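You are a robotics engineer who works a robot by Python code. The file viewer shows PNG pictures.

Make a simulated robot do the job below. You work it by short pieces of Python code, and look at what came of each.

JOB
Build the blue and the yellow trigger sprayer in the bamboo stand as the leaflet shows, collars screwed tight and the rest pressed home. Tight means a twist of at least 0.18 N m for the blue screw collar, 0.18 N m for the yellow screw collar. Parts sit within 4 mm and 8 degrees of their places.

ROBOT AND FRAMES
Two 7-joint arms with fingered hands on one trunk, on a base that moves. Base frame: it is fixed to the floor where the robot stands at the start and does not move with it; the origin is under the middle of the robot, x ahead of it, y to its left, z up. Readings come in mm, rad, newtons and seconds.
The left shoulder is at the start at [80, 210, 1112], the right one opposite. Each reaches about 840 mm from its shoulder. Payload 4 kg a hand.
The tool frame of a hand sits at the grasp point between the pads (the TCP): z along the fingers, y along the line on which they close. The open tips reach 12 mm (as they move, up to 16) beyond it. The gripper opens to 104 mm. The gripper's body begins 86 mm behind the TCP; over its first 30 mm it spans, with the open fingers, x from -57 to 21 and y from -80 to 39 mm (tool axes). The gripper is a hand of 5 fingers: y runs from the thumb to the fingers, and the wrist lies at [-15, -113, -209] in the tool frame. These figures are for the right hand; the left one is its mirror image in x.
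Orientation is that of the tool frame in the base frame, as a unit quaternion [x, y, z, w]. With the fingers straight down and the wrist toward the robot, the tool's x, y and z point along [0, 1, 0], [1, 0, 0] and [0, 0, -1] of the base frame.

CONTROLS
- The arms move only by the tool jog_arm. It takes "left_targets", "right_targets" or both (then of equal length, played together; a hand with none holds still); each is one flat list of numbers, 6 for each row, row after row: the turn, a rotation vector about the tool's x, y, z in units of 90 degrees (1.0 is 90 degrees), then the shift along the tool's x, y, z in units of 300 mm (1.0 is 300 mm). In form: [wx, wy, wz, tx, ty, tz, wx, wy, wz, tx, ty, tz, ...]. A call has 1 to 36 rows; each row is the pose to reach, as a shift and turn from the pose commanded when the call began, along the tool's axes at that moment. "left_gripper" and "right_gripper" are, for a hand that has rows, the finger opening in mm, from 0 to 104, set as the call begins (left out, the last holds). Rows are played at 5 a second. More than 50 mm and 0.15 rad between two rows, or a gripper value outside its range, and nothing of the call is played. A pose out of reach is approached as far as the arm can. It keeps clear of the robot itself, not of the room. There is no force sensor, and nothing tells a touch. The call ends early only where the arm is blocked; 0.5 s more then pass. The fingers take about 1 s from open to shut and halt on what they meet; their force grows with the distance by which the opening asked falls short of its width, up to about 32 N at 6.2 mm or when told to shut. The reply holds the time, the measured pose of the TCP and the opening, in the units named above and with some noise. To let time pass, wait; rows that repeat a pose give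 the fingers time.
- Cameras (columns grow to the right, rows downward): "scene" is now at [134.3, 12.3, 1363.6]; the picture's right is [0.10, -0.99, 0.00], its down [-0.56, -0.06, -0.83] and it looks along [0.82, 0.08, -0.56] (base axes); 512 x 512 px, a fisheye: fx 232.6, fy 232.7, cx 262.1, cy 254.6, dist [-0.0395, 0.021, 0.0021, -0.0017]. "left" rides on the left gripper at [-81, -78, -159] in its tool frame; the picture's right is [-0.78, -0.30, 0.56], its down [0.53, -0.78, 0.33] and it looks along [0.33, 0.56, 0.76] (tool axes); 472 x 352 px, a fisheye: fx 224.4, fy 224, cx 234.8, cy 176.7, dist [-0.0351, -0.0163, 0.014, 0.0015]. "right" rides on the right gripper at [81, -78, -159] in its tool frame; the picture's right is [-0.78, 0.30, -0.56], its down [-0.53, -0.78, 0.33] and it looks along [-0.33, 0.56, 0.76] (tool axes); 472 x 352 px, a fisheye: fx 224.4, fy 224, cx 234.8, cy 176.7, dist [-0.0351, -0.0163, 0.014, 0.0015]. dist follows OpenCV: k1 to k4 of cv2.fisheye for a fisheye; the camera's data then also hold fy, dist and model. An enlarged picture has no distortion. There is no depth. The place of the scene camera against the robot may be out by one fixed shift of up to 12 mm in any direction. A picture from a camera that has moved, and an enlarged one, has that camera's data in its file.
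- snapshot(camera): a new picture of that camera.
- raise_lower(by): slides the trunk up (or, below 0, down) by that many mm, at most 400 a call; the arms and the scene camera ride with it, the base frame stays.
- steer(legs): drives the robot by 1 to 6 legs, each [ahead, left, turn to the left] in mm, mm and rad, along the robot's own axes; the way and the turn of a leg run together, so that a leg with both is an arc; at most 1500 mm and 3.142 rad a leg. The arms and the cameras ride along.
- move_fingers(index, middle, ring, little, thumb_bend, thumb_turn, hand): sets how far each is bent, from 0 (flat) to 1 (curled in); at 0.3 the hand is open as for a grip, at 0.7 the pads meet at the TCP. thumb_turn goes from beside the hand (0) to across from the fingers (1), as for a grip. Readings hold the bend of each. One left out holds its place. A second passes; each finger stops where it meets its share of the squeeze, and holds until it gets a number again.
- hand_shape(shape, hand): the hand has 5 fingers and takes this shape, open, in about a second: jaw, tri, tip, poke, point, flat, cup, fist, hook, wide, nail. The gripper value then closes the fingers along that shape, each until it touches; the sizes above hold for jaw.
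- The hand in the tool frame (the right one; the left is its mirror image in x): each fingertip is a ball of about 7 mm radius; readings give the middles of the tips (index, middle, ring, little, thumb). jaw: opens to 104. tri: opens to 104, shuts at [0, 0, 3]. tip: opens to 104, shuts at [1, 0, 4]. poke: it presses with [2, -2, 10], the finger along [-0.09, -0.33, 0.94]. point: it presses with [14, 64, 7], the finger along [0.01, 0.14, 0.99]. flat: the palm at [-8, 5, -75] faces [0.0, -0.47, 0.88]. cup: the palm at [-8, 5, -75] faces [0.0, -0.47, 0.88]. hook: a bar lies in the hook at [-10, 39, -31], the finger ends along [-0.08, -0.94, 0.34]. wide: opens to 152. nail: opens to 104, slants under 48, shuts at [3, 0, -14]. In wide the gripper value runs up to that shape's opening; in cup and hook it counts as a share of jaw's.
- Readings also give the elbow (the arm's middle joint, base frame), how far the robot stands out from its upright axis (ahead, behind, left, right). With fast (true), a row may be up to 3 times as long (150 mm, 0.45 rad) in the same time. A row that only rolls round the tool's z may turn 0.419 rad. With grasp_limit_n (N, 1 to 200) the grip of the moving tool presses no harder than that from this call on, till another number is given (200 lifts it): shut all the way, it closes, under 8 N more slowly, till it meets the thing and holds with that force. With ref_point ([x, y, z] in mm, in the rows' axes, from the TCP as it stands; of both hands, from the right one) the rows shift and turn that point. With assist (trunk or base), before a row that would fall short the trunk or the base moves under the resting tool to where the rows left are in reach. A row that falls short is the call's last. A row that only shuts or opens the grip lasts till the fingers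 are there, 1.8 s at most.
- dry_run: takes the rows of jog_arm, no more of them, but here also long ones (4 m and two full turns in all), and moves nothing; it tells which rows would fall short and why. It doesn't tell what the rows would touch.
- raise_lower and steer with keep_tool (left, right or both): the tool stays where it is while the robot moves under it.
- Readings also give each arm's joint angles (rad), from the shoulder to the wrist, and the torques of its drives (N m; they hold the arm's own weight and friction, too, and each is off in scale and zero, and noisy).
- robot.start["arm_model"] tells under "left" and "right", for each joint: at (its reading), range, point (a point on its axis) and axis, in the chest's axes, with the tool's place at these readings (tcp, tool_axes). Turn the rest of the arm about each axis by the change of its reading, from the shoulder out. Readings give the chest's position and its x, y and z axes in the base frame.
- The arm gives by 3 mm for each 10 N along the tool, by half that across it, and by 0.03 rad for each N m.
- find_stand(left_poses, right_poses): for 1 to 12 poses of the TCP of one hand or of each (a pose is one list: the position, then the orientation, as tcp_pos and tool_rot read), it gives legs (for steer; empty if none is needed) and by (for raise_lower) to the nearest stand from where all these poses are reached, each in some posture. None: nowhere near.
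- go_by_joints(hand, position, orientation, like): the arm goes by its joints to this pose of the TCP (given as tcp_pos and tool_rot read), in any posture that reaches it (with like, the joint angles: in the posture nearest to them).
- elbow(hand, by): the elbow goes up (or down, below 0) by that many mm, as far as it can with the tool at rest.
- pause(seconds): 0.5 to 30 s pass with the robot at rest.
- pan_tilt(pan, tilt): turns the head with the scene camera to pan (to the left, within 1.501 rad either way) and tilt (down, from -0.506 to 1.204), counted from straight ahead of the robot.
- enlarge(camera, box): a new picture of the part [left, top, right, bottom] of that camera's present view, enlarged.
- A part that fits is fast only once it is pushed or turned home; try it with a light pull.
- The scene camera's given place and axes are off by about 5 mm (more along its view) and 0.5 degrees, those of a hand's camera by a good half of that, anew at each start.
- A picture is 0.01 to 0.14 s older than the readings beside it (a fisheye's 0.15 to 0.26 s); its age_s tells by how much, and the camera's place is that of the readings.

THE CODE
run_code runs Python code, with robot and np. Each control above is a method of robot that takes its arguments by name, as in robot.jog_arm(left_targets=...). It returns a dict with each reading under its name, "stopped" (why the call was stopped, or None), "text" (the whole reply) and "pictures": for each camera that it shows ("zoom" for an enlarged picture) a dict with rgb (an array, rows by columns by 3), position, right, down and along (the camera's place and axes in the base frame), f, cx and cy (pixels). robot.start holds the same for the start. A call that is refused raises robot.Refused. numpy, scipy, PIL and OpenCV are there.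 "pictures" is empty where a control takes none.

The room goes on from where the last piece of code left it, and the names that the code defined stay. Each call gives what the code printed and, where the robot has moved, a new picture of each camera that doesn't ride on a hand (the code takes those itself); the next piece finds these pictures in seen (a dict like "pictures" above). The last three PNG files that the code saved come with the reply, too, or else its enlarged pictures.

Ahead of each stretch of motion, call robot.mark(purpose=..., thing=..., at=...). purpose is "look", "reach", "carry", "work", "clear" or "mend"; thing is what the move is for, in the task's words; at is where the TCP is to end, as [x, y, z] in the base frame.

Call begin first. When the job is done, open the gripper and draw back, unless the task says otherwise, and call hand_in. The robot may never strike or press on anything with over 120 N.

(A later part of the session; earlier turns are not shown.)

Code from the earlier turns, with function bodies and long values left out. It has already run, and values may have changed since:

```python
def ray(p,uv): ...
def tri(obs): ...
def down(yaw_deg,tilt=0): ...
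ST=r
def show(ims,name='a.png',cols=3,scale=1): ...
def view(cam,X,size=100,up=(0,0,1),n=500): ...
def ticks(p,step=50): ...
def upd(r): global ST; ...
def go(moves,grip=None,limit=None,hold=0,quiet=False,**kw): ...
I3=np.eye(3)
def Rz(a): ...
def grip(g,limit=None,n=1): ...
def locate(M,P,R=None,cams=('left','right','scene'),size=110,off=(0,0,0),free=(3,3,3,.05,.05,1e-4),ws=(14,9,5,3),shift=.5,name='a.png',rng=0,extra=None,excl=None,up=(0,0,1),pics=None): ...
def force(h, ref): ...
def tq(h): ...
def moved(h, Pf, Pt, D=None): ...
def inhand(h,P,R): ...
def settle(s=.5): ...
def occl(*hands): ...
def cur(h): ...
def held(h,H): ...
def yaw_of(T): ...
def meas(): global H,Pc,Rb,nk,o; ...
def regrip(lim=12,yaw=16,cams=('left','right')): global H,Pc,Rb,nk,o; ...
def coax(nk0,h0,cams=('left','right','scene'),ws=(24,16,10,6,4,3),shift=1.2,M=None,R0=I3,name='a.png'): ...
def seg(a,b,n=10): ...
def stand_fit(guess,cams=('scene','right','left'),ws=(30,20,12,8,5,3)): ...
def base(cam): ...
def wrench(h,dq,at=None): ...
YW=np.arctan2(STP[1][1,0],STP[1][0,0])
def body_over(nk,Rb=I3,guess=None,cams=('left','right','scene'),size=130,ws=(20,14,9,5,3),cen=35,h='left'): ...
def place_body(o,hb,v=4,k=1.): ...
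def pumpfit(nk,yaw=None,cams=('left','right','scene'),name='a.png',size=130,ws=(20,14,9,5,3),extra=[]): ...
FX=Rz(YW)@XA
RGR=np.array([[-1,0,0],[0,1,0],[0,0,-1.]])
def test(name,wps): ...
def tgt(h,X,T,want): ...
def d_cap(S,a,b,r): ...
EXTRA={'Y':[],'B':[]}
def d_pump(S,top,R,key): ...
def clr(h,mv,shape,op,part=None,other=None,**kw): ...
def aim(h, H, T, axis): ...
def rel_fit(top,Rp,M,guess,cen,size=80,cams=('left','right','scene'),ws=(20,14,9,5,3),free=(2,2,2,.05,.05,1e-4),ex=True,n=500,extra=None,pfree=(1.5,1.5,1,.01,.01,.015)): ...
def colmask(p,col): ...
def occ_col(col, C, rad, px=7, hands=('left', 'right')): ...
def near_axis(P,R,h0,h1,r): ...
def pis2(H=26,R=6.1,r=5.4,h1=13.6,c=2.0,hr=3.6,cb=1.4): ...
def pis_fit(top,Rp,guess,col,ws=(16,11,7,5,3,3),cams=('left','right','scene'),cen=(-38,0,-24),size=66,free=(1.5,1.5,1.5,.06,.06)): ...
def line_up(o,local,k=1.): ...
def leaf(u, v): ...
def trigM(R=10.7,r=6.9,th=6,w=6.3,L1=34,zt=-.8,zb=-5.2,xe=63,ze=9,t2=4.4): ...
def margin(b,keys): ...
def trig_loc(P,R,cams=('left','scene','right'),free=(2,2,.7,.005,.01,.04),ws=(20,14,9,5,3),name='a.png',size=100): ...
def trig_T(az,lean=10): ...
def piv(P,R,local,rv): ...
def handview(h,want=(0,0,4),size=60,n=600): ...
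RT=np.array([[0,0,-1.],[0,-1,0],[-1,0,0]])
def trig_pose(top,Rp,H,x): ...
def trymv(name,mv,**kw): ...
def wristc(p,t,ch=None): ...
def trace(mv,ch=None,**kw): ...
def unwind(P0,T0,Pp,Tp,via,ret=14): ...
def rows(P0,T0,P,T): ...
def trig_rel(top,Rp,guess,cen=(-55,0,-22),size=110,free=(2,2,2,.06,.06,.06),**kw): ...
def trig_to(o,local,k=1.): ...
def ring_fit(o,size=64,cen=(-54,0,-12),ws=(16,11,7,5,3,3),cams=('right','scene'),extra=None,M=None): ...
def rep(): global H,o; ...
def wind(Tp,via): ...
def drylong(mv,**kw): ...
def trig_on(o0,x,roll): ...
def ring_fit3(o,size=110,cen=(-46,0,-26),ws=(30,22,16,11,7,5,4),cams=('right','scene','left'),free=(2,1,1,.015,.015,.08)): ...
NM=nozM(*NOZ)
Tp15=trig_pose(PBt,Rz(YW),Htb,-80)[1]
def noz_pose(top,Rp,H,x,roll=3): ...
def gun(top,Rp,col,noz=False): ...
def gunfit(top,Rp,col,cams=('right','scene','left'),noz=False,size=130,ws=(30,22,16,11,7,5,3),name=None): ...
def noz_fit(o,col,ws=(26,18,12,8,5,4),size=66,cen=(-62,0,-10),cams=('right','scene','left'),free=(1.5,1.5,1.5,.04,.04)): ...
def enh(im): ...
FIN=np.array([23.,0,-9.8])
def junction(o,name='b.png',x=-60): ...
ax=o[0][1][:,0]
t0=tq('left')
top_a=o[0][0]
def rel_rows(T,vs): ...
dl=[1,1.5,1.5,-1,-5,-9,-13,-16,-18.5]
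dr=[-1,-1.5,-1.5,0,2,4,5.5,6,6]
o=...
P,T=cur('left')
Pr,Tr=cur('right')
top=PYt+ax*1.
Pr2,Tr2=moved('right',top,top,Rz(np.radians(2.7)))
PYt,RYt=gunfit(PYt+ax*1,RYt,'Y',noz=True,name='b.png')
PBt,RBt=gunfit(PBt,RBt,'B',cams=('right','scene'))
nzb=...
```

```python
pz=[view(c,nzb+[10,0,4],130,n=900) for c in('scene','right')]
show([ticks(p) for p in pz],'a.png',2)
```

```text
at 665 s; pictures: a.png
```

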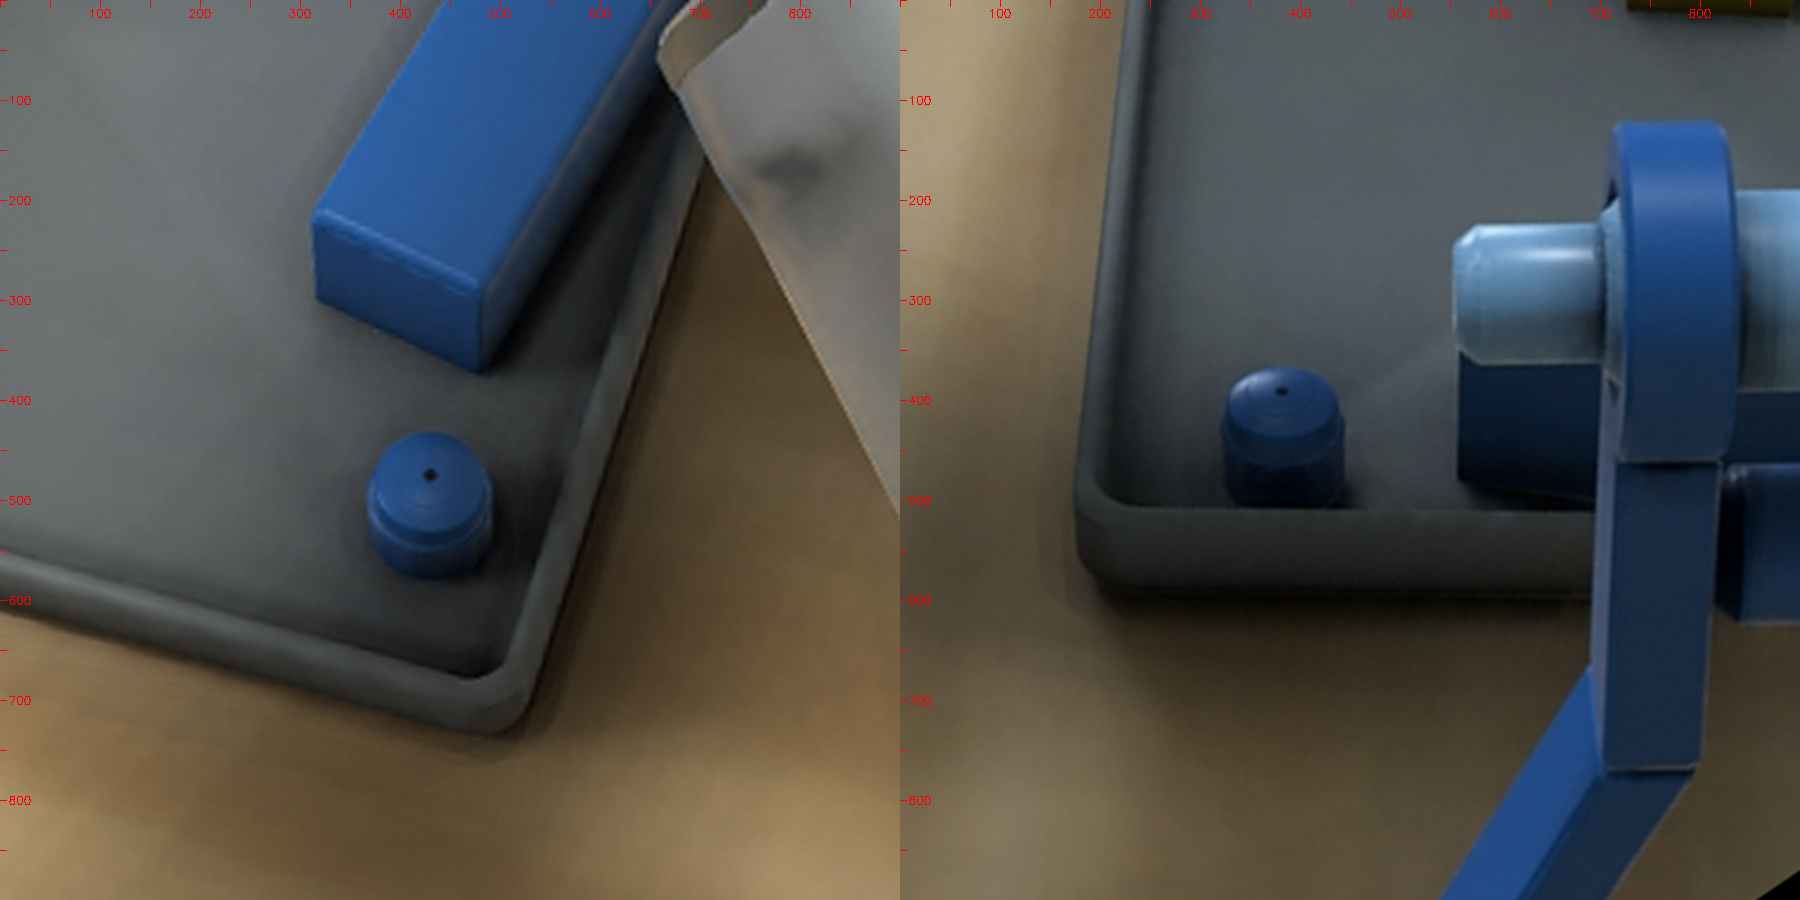

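```python
def onz(p,uv,z):
    d=ray(p,uv);return p['position']+d*(z-p['position'][2])/d[2]
print('inner corner',tri([(pz[0],(497,673)),(pz[1],(213,499))]))
for z in(871,873,875):
    print(z,'right rim inner top: scene',onz(pz[0],(555,500),z),onz(pz[0],(625,300),z),'right',onz(pz[1],(400,508),z),onz(pz[1],(650,511),z))
    print(z,'front rim inner top: scene',onz(pz[0],(400,660),z),onz(pz[0],(100,578),z),'right',onz(pz[1],(213,400),z),onz(pz[1],(235,100),z))
print('shroud near bottom corners',onz(pz[0],(482,373),865.3),onz(pz[0],(317,298),865.3),onz(pz[1],(558,478),865.3))
```

```text
inner corner (array([707.58, 166.9 , 873.85]), [0.3, 0.3])
871 right rim inner top: scene [736.55 164.7  871.  ] [770.51 161.49 871.  ] right [734.11 166.94 871.  ] [769.29 164.24 871.  ]
871 front rim inner top: scene [707.4  180.75 871.  ] [710.37 225.12 871.  ] right [708.04 192.36 871.  ] [712.49 267.6  871.  ]
873 right rim inner top: scene [735.61 164.55 873.  ] [769.45 161.35 873.  ] right [734.02 164.67 873.  ] [769.01 161.99 873.  ]
873 front rim inner top: scene [706.56 180.54 873.  ] [709.52 224.75 873.  ] right [708.09 189.95 873.  ] [712.51 264.77 873.  ]
875 right rim inner top: scene [734.67 164.39 875.  ] [768.39 161.21 875.  ] right [733.92 162.4  875.  ] [768.72 159.73 875.  ]
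875 front rim inner top: scene [705.73 180.32 875.  ] [708.68 224.38 875.  ] right [708.14 187.54 875.  ] [712.54 261.95 875.  ]
shroud near bottom corners [757.04 179.92 865.3 ] [763.84 206.44 865.3 ] [757.53 178.65 865.3 ]
at 665 s; pictures: none, as the robot has not moved
```

```python
robot.mark(purpose='work',thing='yellow pump body',at=[807,-178,1079])
top=PYt;Pr2,Tr2=moved('right',top,top+[-1.5,2.5,0],Rz(np.radians(-6.)))
go({'right':[(Pr2,Tr2)]},w=.04)
robot.mark(purpose='clear',thing='yellow pump body',at=Pr2.round().tolist())
grip({'right':30},limit=200,n=2);settle()
PYt,RYt=gunfit(np.array([783,-173,1085.3]),Rz(YW),'Y',noz=True,name='a.png')
```

```text
right t 665.9 rows 3 at [ 804.98 -174.96 1079.34] err [-1.17  0.72  0.2 ] rot [-5.42  2.98  1.31] open 1.9
right t 667.8 open 28.7 tips [[8.1, 22.3, 3.8], [-9.5, 22.3, 3.9], [-25.0, -7.2, -54.8], [-36.4, -8.3, -62.7], [0.1, -24.0, 3.0]] at [805.6, -174.5, 1077.6]
pump [ 782.87 -175.27 1085.23] tilt [  0.07   0.   100.  ] yaw err 1.9 [455, 448, 504]
at 668 s; pictures: scene, a.png
```

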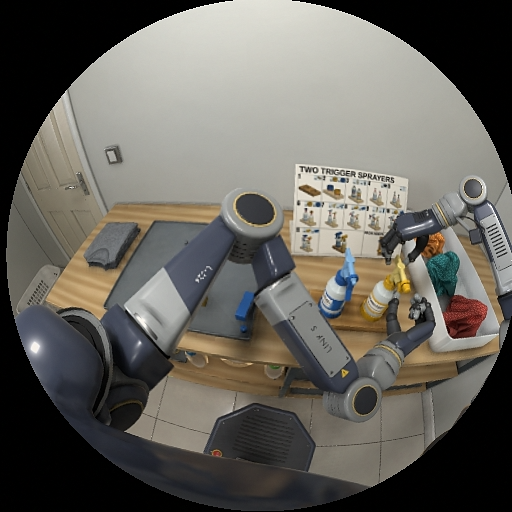

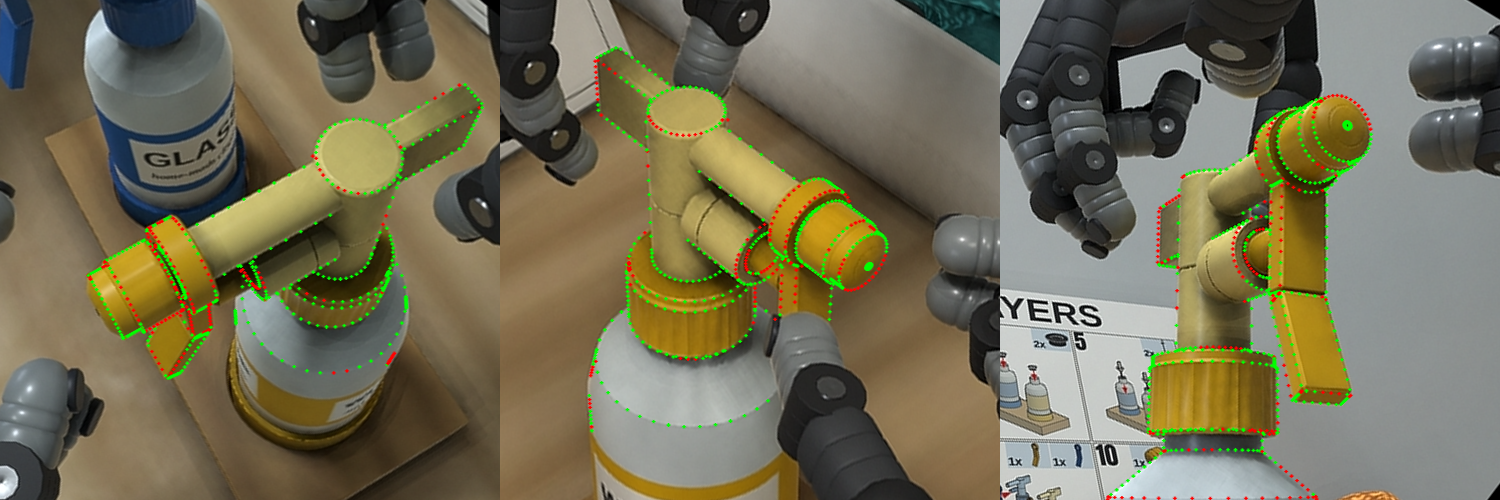

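```python
Tn=down(-28);Pn=nzb+np.array([0,0,9.2])-Tn@np.array([0,0,4.])
wl=wind(Tp15,[((688,-55,1052),-97,1.),((718,35,1030),-85,.75),((745,150,975),-48,.15)])+[(Pn+[0,0,50],Tn,24),(Pn+[0,0,19],Tn,12)]
Pr,Tr=cur('right');Thb=Rz(YW+np.radians(1.))@RGR;Phb=tgt('right',PBt+RBt@FIN,Thb,(0,-1.,3.6))
wr=[(Pr+[0,0,38],Tr,14),(Phb+[0,0,38],Thb,22),(Phb,Thb,12)]
mv={'left':wl,'right':wr};drylong(mv,blend=22,w=.148);clr('left',mv,'tri',30,other=('tri',30),blend=22,w=.148);clr('right',mv,'tri',30,blend=22,w=.148)
```

```text
18 rows: every row is in reach
Y [12, 40, 79, 109, 140, 165, 178, 191, 205, 219, 233, 249, 264, 277, 289, 291, 290, 290]
B [63, 40, 38, 30, 34, 52, 65, 79, 92, 104, 117, 129, 142, 155, 166, 168, 168, 168]
hand [89, 99, 119, 138, 154, 161, 161, 160, 158, 158, 156, 156, 160, 171, 186, 190, 192, 193]
low [974, 977, 983, 993, 1005, 1011, 1002, 994, 986, 978, 970, 962, 949, 933, 915, 904, 892, 886]
Y [4, 7, 13, 18, 21, 21, 25, 33, 43, 54, 67, 79, 89, 89, 87, 85, 83, 82]
B [77, 79, 82, 83, 78, 66, 54, 43, 33, 25, 21, 21, 21, 17, 11, 7, 4, 4]
low [1072, 1081, 1090, 1098, 1105, 1106, 1106, 1106, 1106, 1106, 1106, 1105, 1101, 1094, 1086, 1079, 1071, 1067]
at 668 s; pictures: scene
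```

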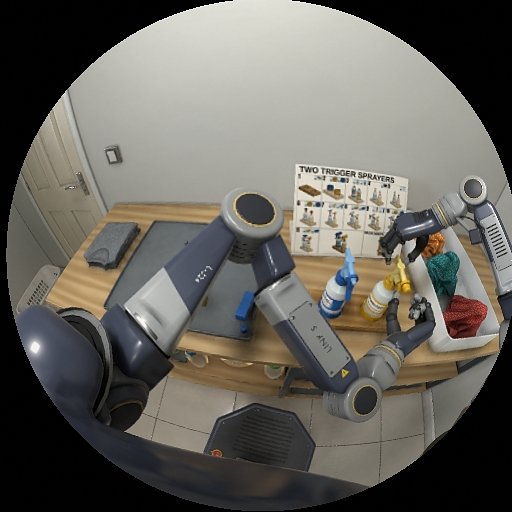

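```python
robot.mark(purpose='reach',thing='blue nozzle',at=Pn.round().tolist())
upd(robot.hand_shape(shape='tip',hand='left'));print(ST['left_fingertips'],ST['left_opening'])
go(mv,grip={'left':23},limit=200,blend=22,w=.148);settle();print(ST['left_fingertips'])
nzb,_=locate(NM,nzb,size=90,off=(0,0,16),free=(3,3,.5,.003,.003,1e-4),ws=(30,20,14,9,5,3),name='a.png',excl=occl('left','right'));H=inhand('left',nzb,I3)
PBt,RBt=gunfit(PBt,RBt,'B',cams=('right','scene'));Hr=inhand('right',PBt,RBt);print('fin in tool',Hr[0]+Hr[1]@FIN)
```

```text
[[-0.8, 58.9, 2.2], [8.8, -4.0, -43.4], [25.0, -7.1, -54.7], [36.8, -7.8, -62.4], [0.1, -58.3, 1.7]] 104.1
left t 674.0 rows 18 at [730.47 179.21 895.93] err [-1.49 -2.2  -1.42] rot [-3.79 -2.4  -2.7 ] open 22.6
right t 674.0 rows 18 at [ 820.97  -50.48 1077.22] err [ 1.53 -0.44 -1.76] rot [-1.85 -2.75 -5.08] open 28.7
[[0.5, 17.5, 4.0], [9.7, -4.0, -46.3], [25.0, -7.1, -54.7], [35.4, -7.8, -62.1], [0.1, -19.4, 3.2]]
loc [731.01 182.   865.04] sd [0.34 0.33 0.4 ] zaxis [ -0.02  -0.04 100.  ] xaxis [100.    -0.     0.02] inl [108, 119, 91] sh [ 0.1   0.93  0.22 -0.61  0.23 -0.37]
 in hand [ 2.86 -0.91 30.7 ] z [  -0.19    0.38 -100.  ] x [47.19 88.16  0.25]
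pump [ 796.11  -49.   1085.36] tilt [  0.03  -0.06 100.  ] yaw err 4.4 [466, 529]
 in hand [23.06 -2.2  -7.3 ] z [  -0.26   -0.28 -100.  ] x [-99.79   6.47   0.24]
fin in tool [ 0.13 -0.68  2.55]
at 675 s; pictures: scene, a.png
```

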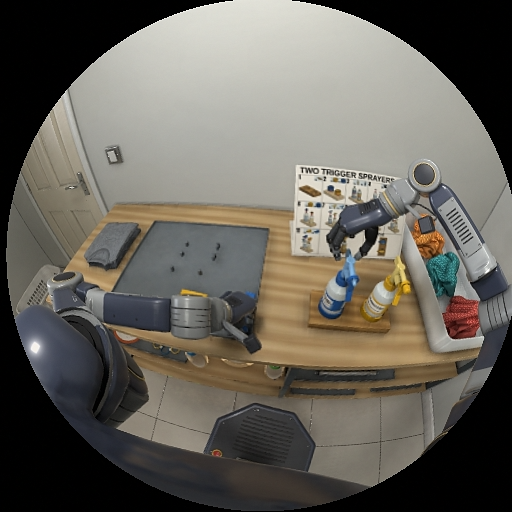

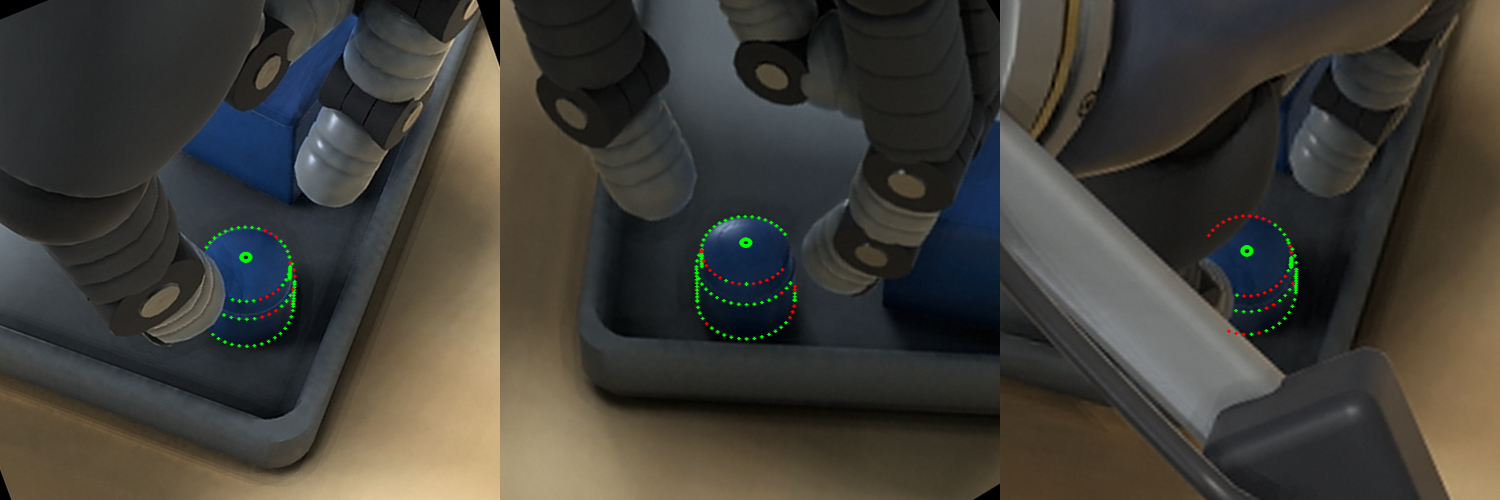

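```python
P,T=cur('left');d=H[0]-np.array([.3,-.9,13.0]);Pl1=P+T@np.array([d[0],d[1],4]);Pl=P+T@d
Pr,Tr=cur('right');Thb=Rz(YW+np.radians(.5))@RGR;Phb=tgt('right',PBt+RBt@FIN,Thb,(0,-1.5,3.6))
go({'left':[(Pl1,T,4),(Pl,T,6)],'right':[(Phb,Thb)]},blend=2);settle()
nzb,_=locate(NM,nzb,size=70,off=(0,0,10),free=(2,2,.5,.003,.003,1e-4),ws=(20,14,9,5,3),name='a.png',excl=occl('left','right'),cams=('left','right'));H=inhand('left',nzb,I3);print(ST['left_fingertips'])
```

```text
left t 676.0 rows 5 at [733.72 182.47 877.01] err [ 2.09  1.12 -1.03] rot [-0.06 -1.5   0.23] open 22.6
right t 676.0 rows 5 at [ 820.21  -48.96 1078.87] err [ 0.95 -0.45 -0.29] rot [-2.38 -0.34  4.78] open 28.7
loc [731.54 181.87 864.61] sd [0.37 0.41 0.37] zaxis [ -0.06  -0.08 100.  ] xaxis [100.    -0.     0.06] inl [134, 137] sh [-0.18 -0.3  -0.37  0.41]
 in hand [-1.38 -1.69 12.48] z [  -0.13    0.52 -100.  ] x [47.18 88.17  0.4 ]
[[0.5, 17.5, 4.0], [9.7, -4.0, -46.3], [25.0, -7.1, -54.7], [35.4, -7.8, -62.1], [0.1, -19.4, 3.2]]
at 676 s; pictures: scene, a.png
```

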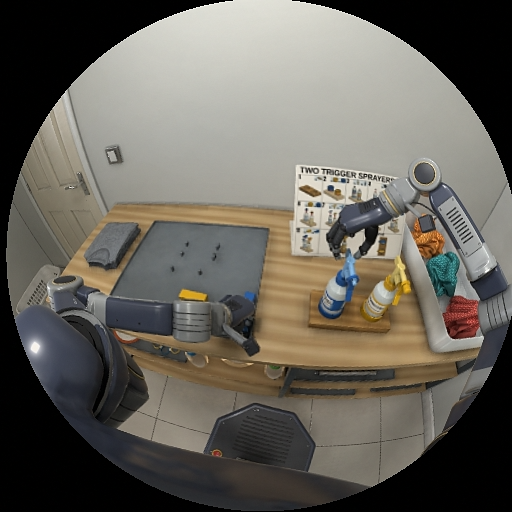

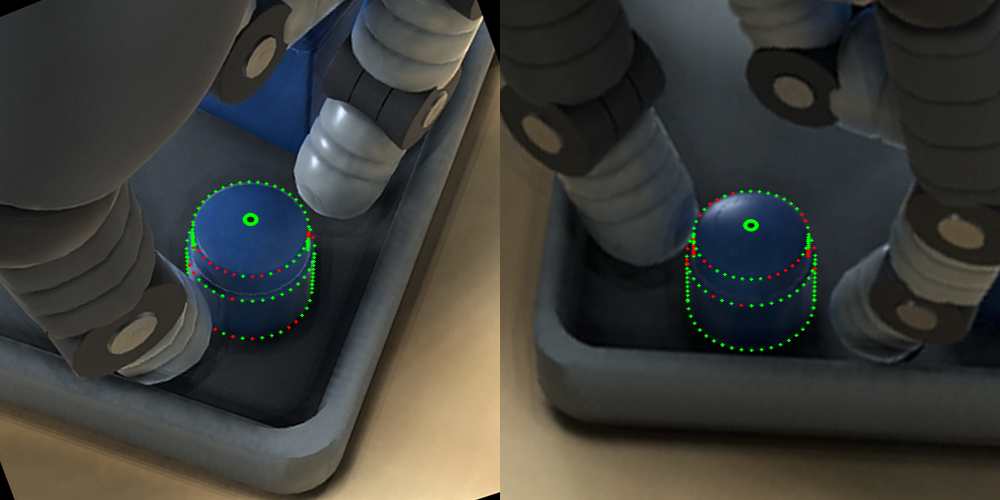

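```python
r=upd(robot.jog_arm(left_targets=[0,0,0,-1.4/300,-.5/300,0]*2))
r=upd(robot.jog_arm(left_targets=[0]*6*2,left_gripper=0.,grasp_limit_n=8));print(ST['left_opening'],ST['left_fingertips'],ST['t'])
q=locate(NM,nzb,size=70,off=(0,0,10),free=(2,2,.5,.04,.04,1e-4),ws=(20,14,9,5,3),name='a.png',excl=occ_col('B',nzb+[0,0,8],14,8),cams=('left','right'));H=inhand('left',*q)
```

```text
11.3 [[-1.3, 12.5, 3.9], [8.3, -2.3, -54.0], [24.1, -5.8, -62.0], [35.8, -7.9, -66.6], [0.0, -13.7, 2.8]] 678.4
loc [732.17 182.32 864.29] sd [0.39 0.43 0.38] zaxis [ 1.66 -1.95 99.97] xaxis [99.99  0.02 -1.66] inl [114, 96] sh [-0.66 -0.46 -0.12  0.93]
 in hand [-0.11  0.49 13.94] z [ -1.02   2.64 -99.96] x [47.14 88.17  1.85]
at 678 s; pictures: scene, a.png
```

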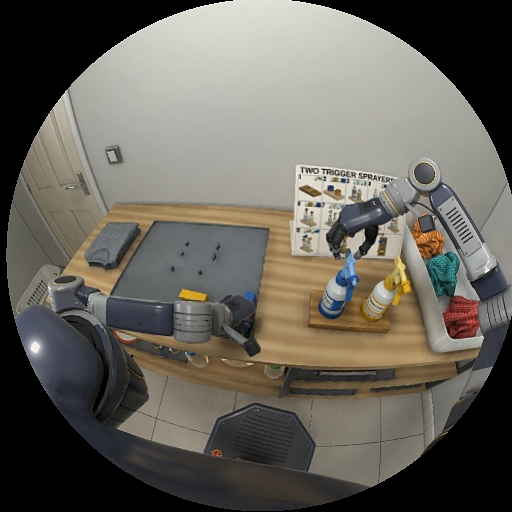

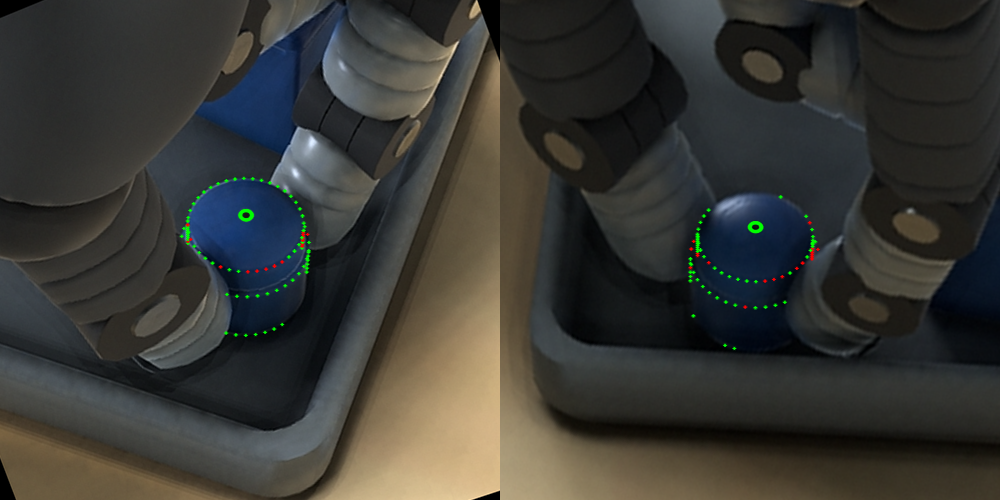

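```python
robot.mark(purpose='carry',thing='blue nozzle',at=[720,-46,1079])
P,T=cur('left');go({'left':[(P+[0,0,8],T,7),(P+[0,0,42],T,16)]},blend=4);settle();print(ST['left_opening'],ST['left_fingertips'])
q=held('left',H)
q=locate(NM,*q,size=70,off=(0,0,8),free=(2,2,2,.08,.08,1e-4),ws=(24,16,10,6,4,3),excl=occ_col('B',q[0]+[0,0,8],14,8),cams=('left','right'));H=inhand('left',*q);Hnb=H
Pp,Tp=noz_pose(PBt,RBt,Hnb,-72);print(Pp);P0,T0=cur('left')
part=np.array([np.r_[Hnb[0]+Hnb[1]@np.array([0,0,8.]),10]])
mv={'left':wind(Tp15,[((745,150,980),-48,.15),((716,35,1040),-85,.78)])+[(Pp-FX*12+[0,5,0],Tp,30),(Pp+[0,0,2],Tp,12)]}
r=drylong(mv,blend=40,w=.148);clr('left',mv,'tri',12,part=part,other=('tri',30),blend=40,w=.148)
```

```text
left t 679.8 rows 5 at [730.27 181.49 919.32] err [-1.49 -1.18 -0.91] rot [-1.78 -0.48 -0.91] open 11.2
11.2 [[-1.3, 12.5, 3.9], [8.1, -2.1, -59.4], [25.0, -5.3, -64.5], [36.4, -5.6, -71.2], [0.0, -13.7, 2.8]]
loc [731.71 181.85 905.21] sd [0.44 0.46 0.58] zaxis [ 1.06 -0.95 99.99] xaxis [99.99 -0.08 -1.06] inl [101, 96] sh [ 0.07  0.12  0.13 -0.14]
 in hand [ 0.94  0.87 14.18] z [ -0.53   1.82 -99.98] x [47.13 88.19  1.35]
[ 710.08  -44.04 1077.89]
16 rows: every row is in reach
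Y [285, 273, 260, 247, 233, 220, 207, 194, 181, 167, 152, 136, 121, 106, 93, 89]
B [162, 151, 140, 128, 115, 103, 93, 82, 69, 58, 45, 34, 24, 22, 13, 8]
hand [172, 154, 139, 127, 119, 111, 104, 99, 95, 91, 87, 86, 86, 90, 86, 82]
low [914, 936, 955, 970, 980, 989, 998, 1007, 1016, 1017, 1006, 996, 987, 979, 977, 978]
at 680 s; pictures: scene, a.png
```

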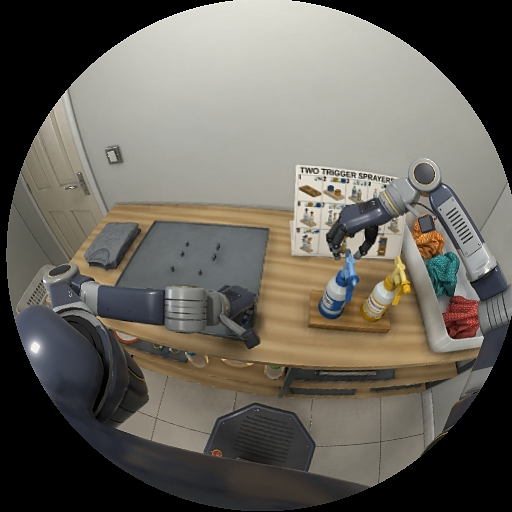

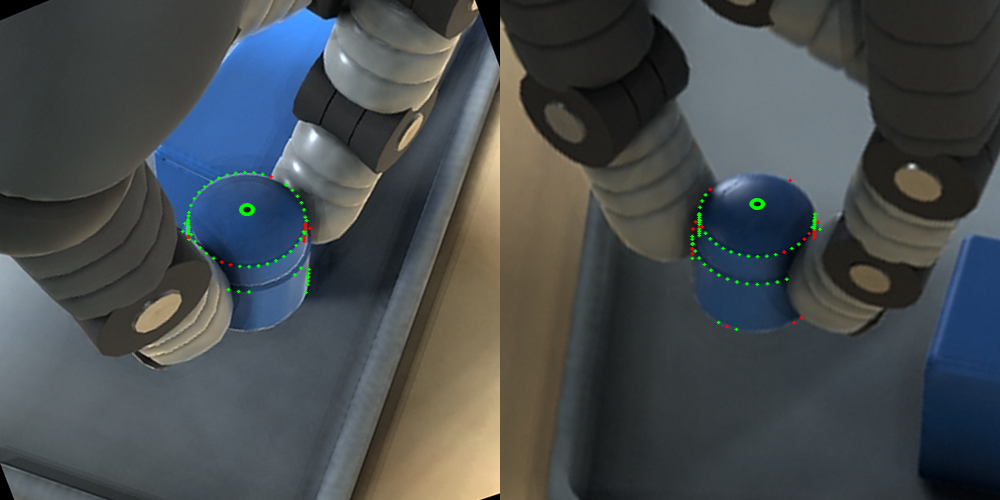

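```python
go(mv,blend=40,w=.148);settle()
o,H=noz_fit([(PBt,RBt),held('left',Hnb)],'B',ws=(36,26,18,12,8,5,4),size=72,cen=(-66,0,-10));junction(o,x=-66)
```

```text
left t 684.4 rows 16 at [ 712.37  -43.5  1080.26] err [2.29 0.54 0.37] rot [-1.96 -0.4   5.28] open 11.1
pump [ 796.28  -48.59 1085.12] yaw err 4.3 inl [271, 319, 289] sh [-0.58 -0.3   0.46 -0.17 -0.23  0.55]
nozzle in pump [-71.07   1.07  -5.14] [-99.97  -1.9    1.65]
 in hand [-0.01  0.05 13.04] z [  1.32   2.94 -99.95] x [47.13 88.14  3.21]
at 685 s; pictures: scene, a.png, b.png
```

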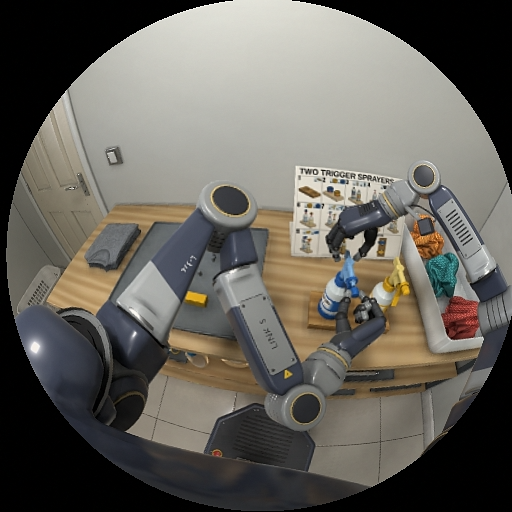

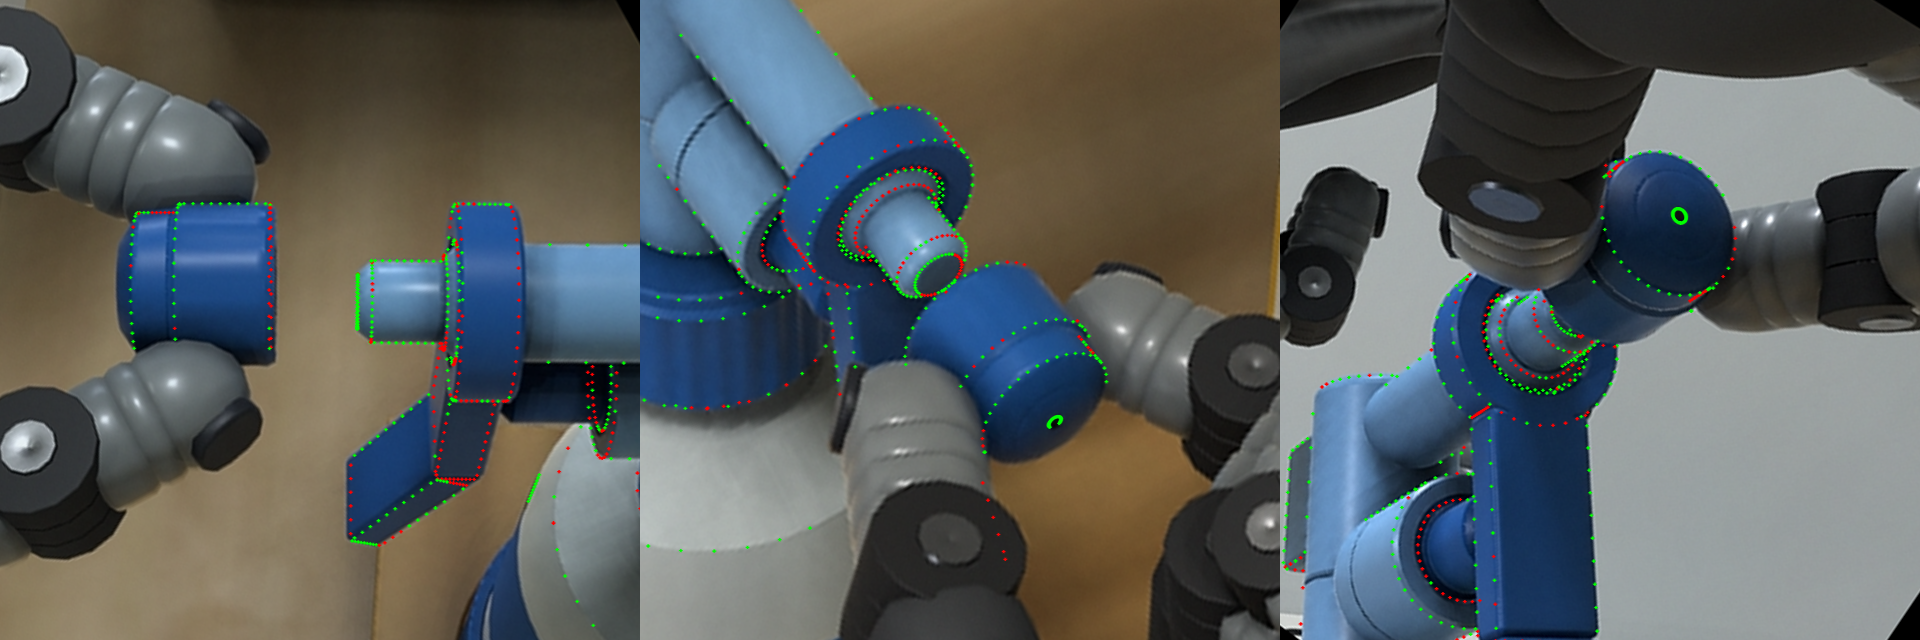

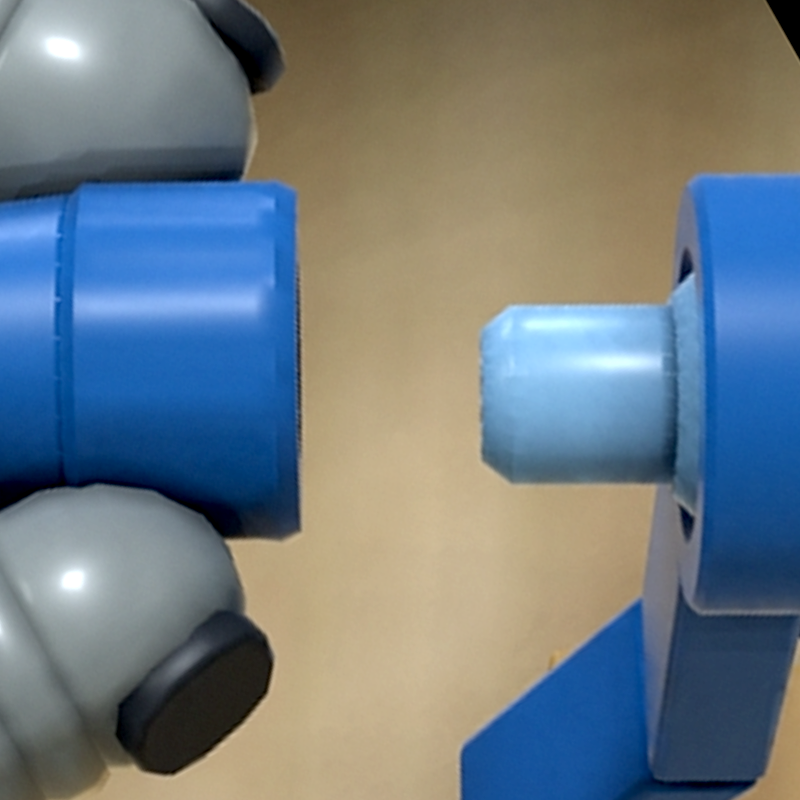

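```python
P,T=line_up(o,(-63.2,0,-6.7),k=0);go({'left':[(P,T,3)]});settle()
o,H=noz_fit([o[0],held('left',H)],'B',ws=(30,22,16,11,7,5,4),free=(1.5,1.5,1.5,.015,.015));junction(o,x=-62)
```

```text
left t 685.8 rows 3 at [ 719.3   -45.02 1078.37] err [-0.82 -0.12 -0.26] rot [ 0.67 -0.79 -0.54] open 11.3
pump [ 795.92  -48.75 1084.9 ] yaw err 4.2 inl [228, 262, 217] sh [-0.25 -0.44  0.04 -0.56  0.44  0.46]
nozzle in pump [-63.67   0.57  -6.33] [-99.98  -1.66   1.15]
 in hand [ 0.38 -0.75 13.34] z [  0.95   2.73 -99.96] x [47.13 88.15  2.85]
at 686 s; pictures: scene, a.png, b.png
```

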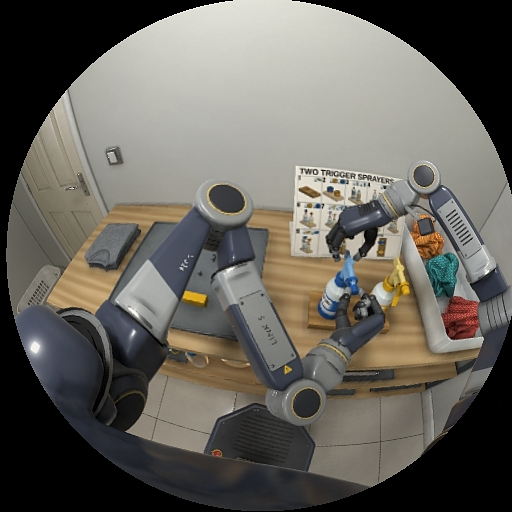

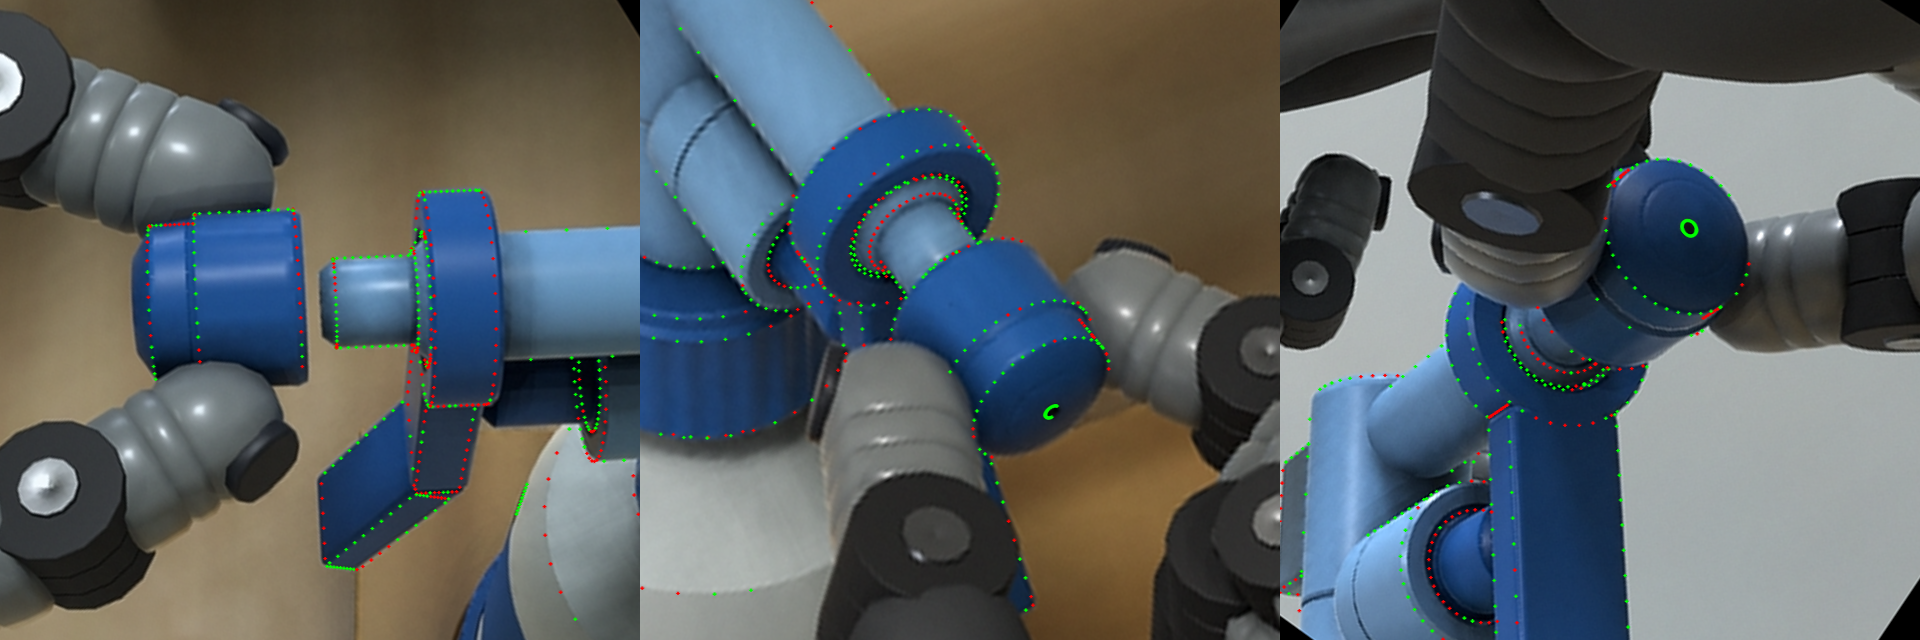

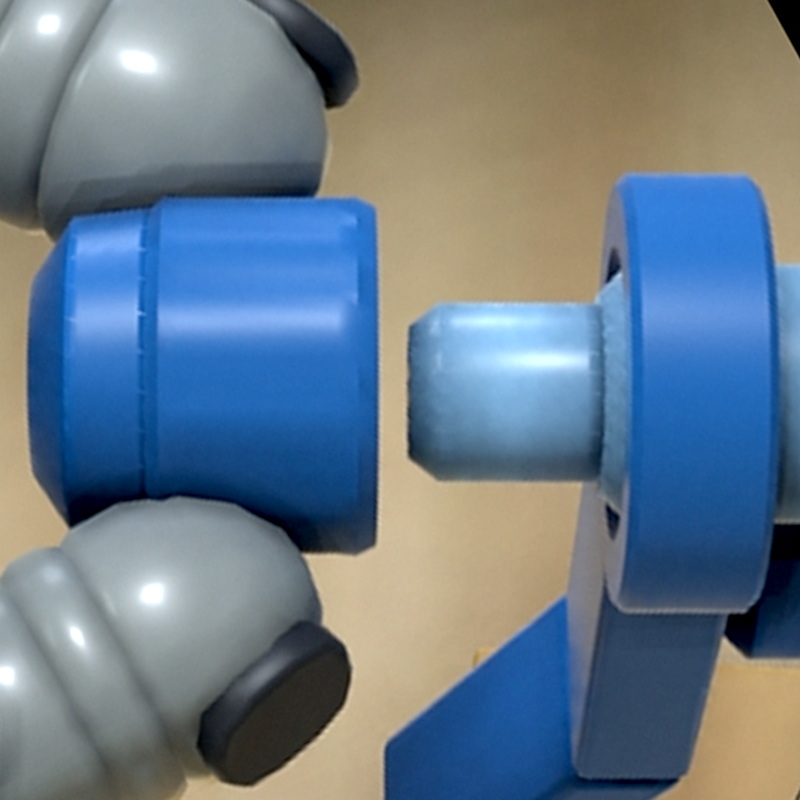

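```python
robot.mark(purpose='work',thing='blue nozzle',at=[732,-46,1078])
P1,T=line_up(o,(-62.8,-.05,-6.7),k=0);P2,T=line_up(o,(-60.2,-.05,-6.65),k=0);t0=tq('left');top_a=o[0][0]
go({'left':[(P1,T,1.),(P2,T,1.5)]},blend=.3);settle()
o,H=noz_fit([o[0],held('left',H)],'B',ws=(30,22,16,11,7,5,4),cen=(-60,0,-10),free=(1.5,1.5,1.5,.03,.03));junction(o,x=-61);print(o[0][0]-top_a)
Hr=inhand('right',*o[0]);print('fin in tool',Hr[0]+Hr[1]@FIN)
```

```text
left t 687.3 rows 3 at [ 723.07  -46.56 1078.4 ] err [ 0.67 -0.64  0.33] rot [-0.41 -1.08  0.94] open 11.4
pump [ 796.44  -49.06 1085.66] yaw err 4.3 inl [228, 238, 212] sh [-0.27 -0.36 -0.02 -0.04  0.2   0.84]
nozzle in pump [-60.78  -0.    -7.  ] [-99.98  -1.7   -1.33]
 in hand [ 0.7  -0.9  12.56] z [ -1.31   2.93 -99.95] x [47.13 88.18  1.97]
[ 0.52 -0.32  0.77]
 in hand [22.21 -3.08 -7.1 ] z [  -0.25    0.3  -100.  ] x [-99.8    6.28   0.27]
fin in tool [-0.72 -1.67  2.76]
at 688 s; pictures: scene, a.png, b.png
```

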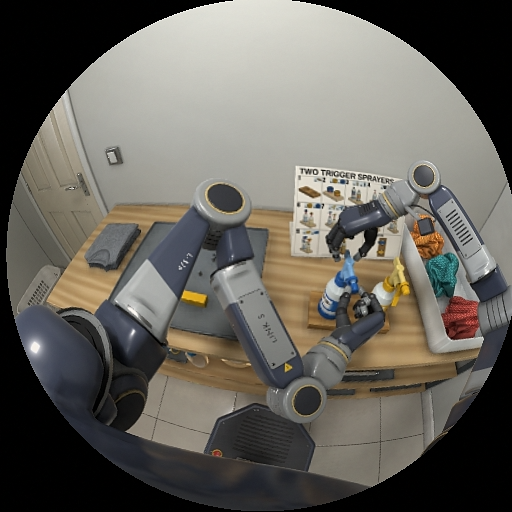

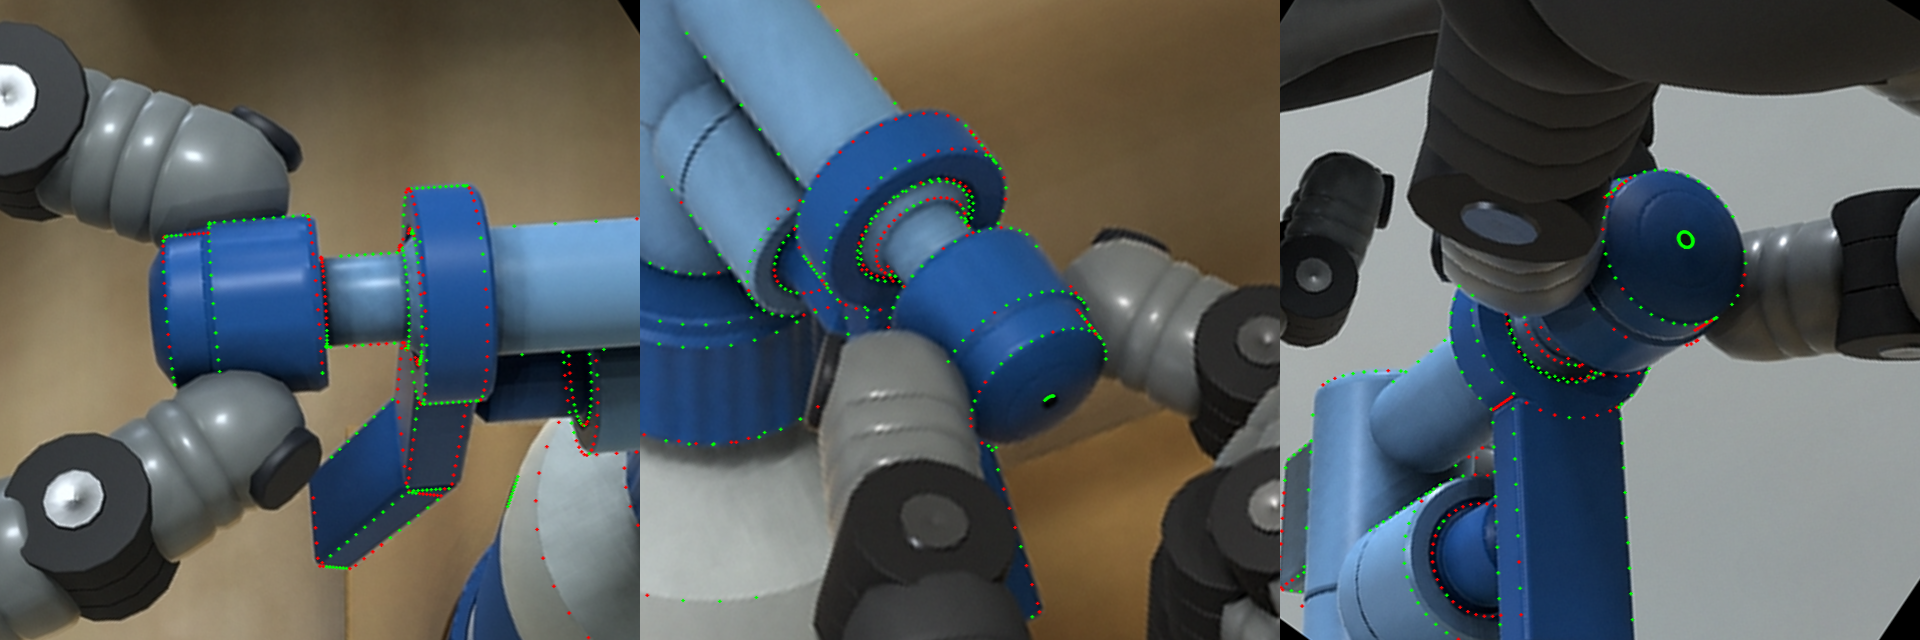

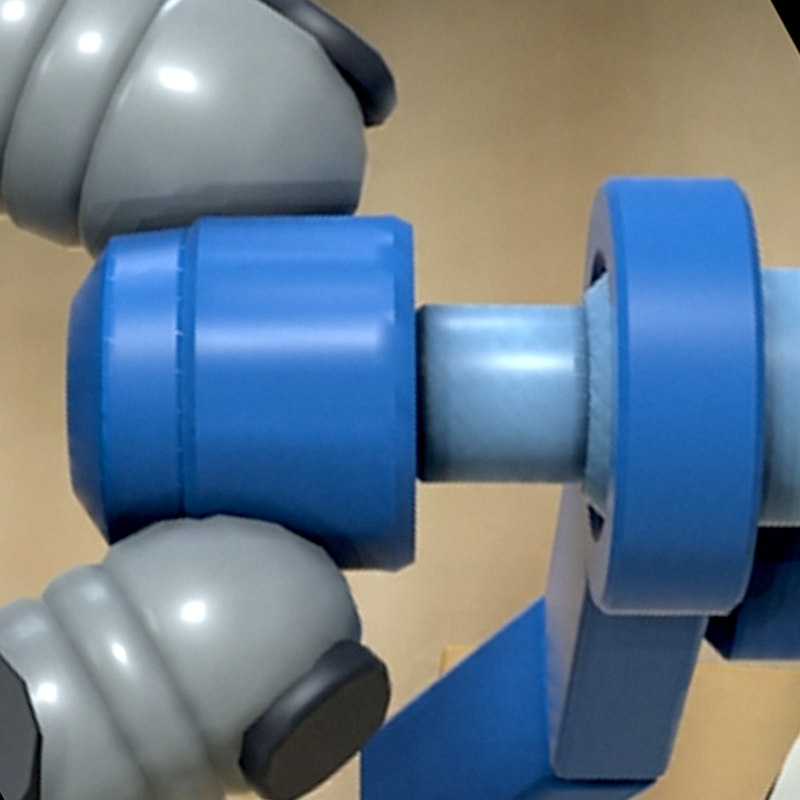

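```python
top,Rp=o[0];Th=Rp@RGR;Ph=tgt('right',top+Rp@FIN,Th,(-.3,-.5,3.5))
rr=rows(*cur('right'),np.array([Ph]),np.array([Th]))[0]
r=upd(robot.jog_arm(right_targets=np.r_[rr*.7,rr,rr].tolist(),right_gripper=0.,grasp_limit_n=14));settle();print(ST['right_opening'],ST['right_fingertips'])
PBt,RBt=gunfit(top,Rp,'B')
o,H=noz_fit([(PBt,RBt),o[1]],'B',ws=(36,26,18,12,8,5,4),cen=(-60,0,-8),size=60,free=(1.5,1.5,1.5,.04,.04));junction(o)
```

```text
3.8 [[8.8, 6.4, 3.9], [-9.0, 8.1, 2.4], [-25.0, -7.0, -57.4], [-35.8, -8.5, -63.3], [0.1, -10.2, 2.8]]
pump [ 796.94  -51.18 1085.38] tilt [ 0.09 -1.01 99.99] yaw err 3.0 [416, 388, 432]
pump [ 796.54  -50.96 1085.52] yaw err 2.7 inl [204, 215, 196] sh [ 0.03  0.39 -0.27 -0.12  0.17  0.31]
nozzle in pump [-60.78  -0.29  -6.8 ] [-99.93  -2.88  -2.18]
 in hand [ 0.5  -0.43 12.8 ] z [ -2.72   1.43 -99.95] x [47.08 88.22 -0.02]
at 689 s; pictures: scene, a.png, b.png
```

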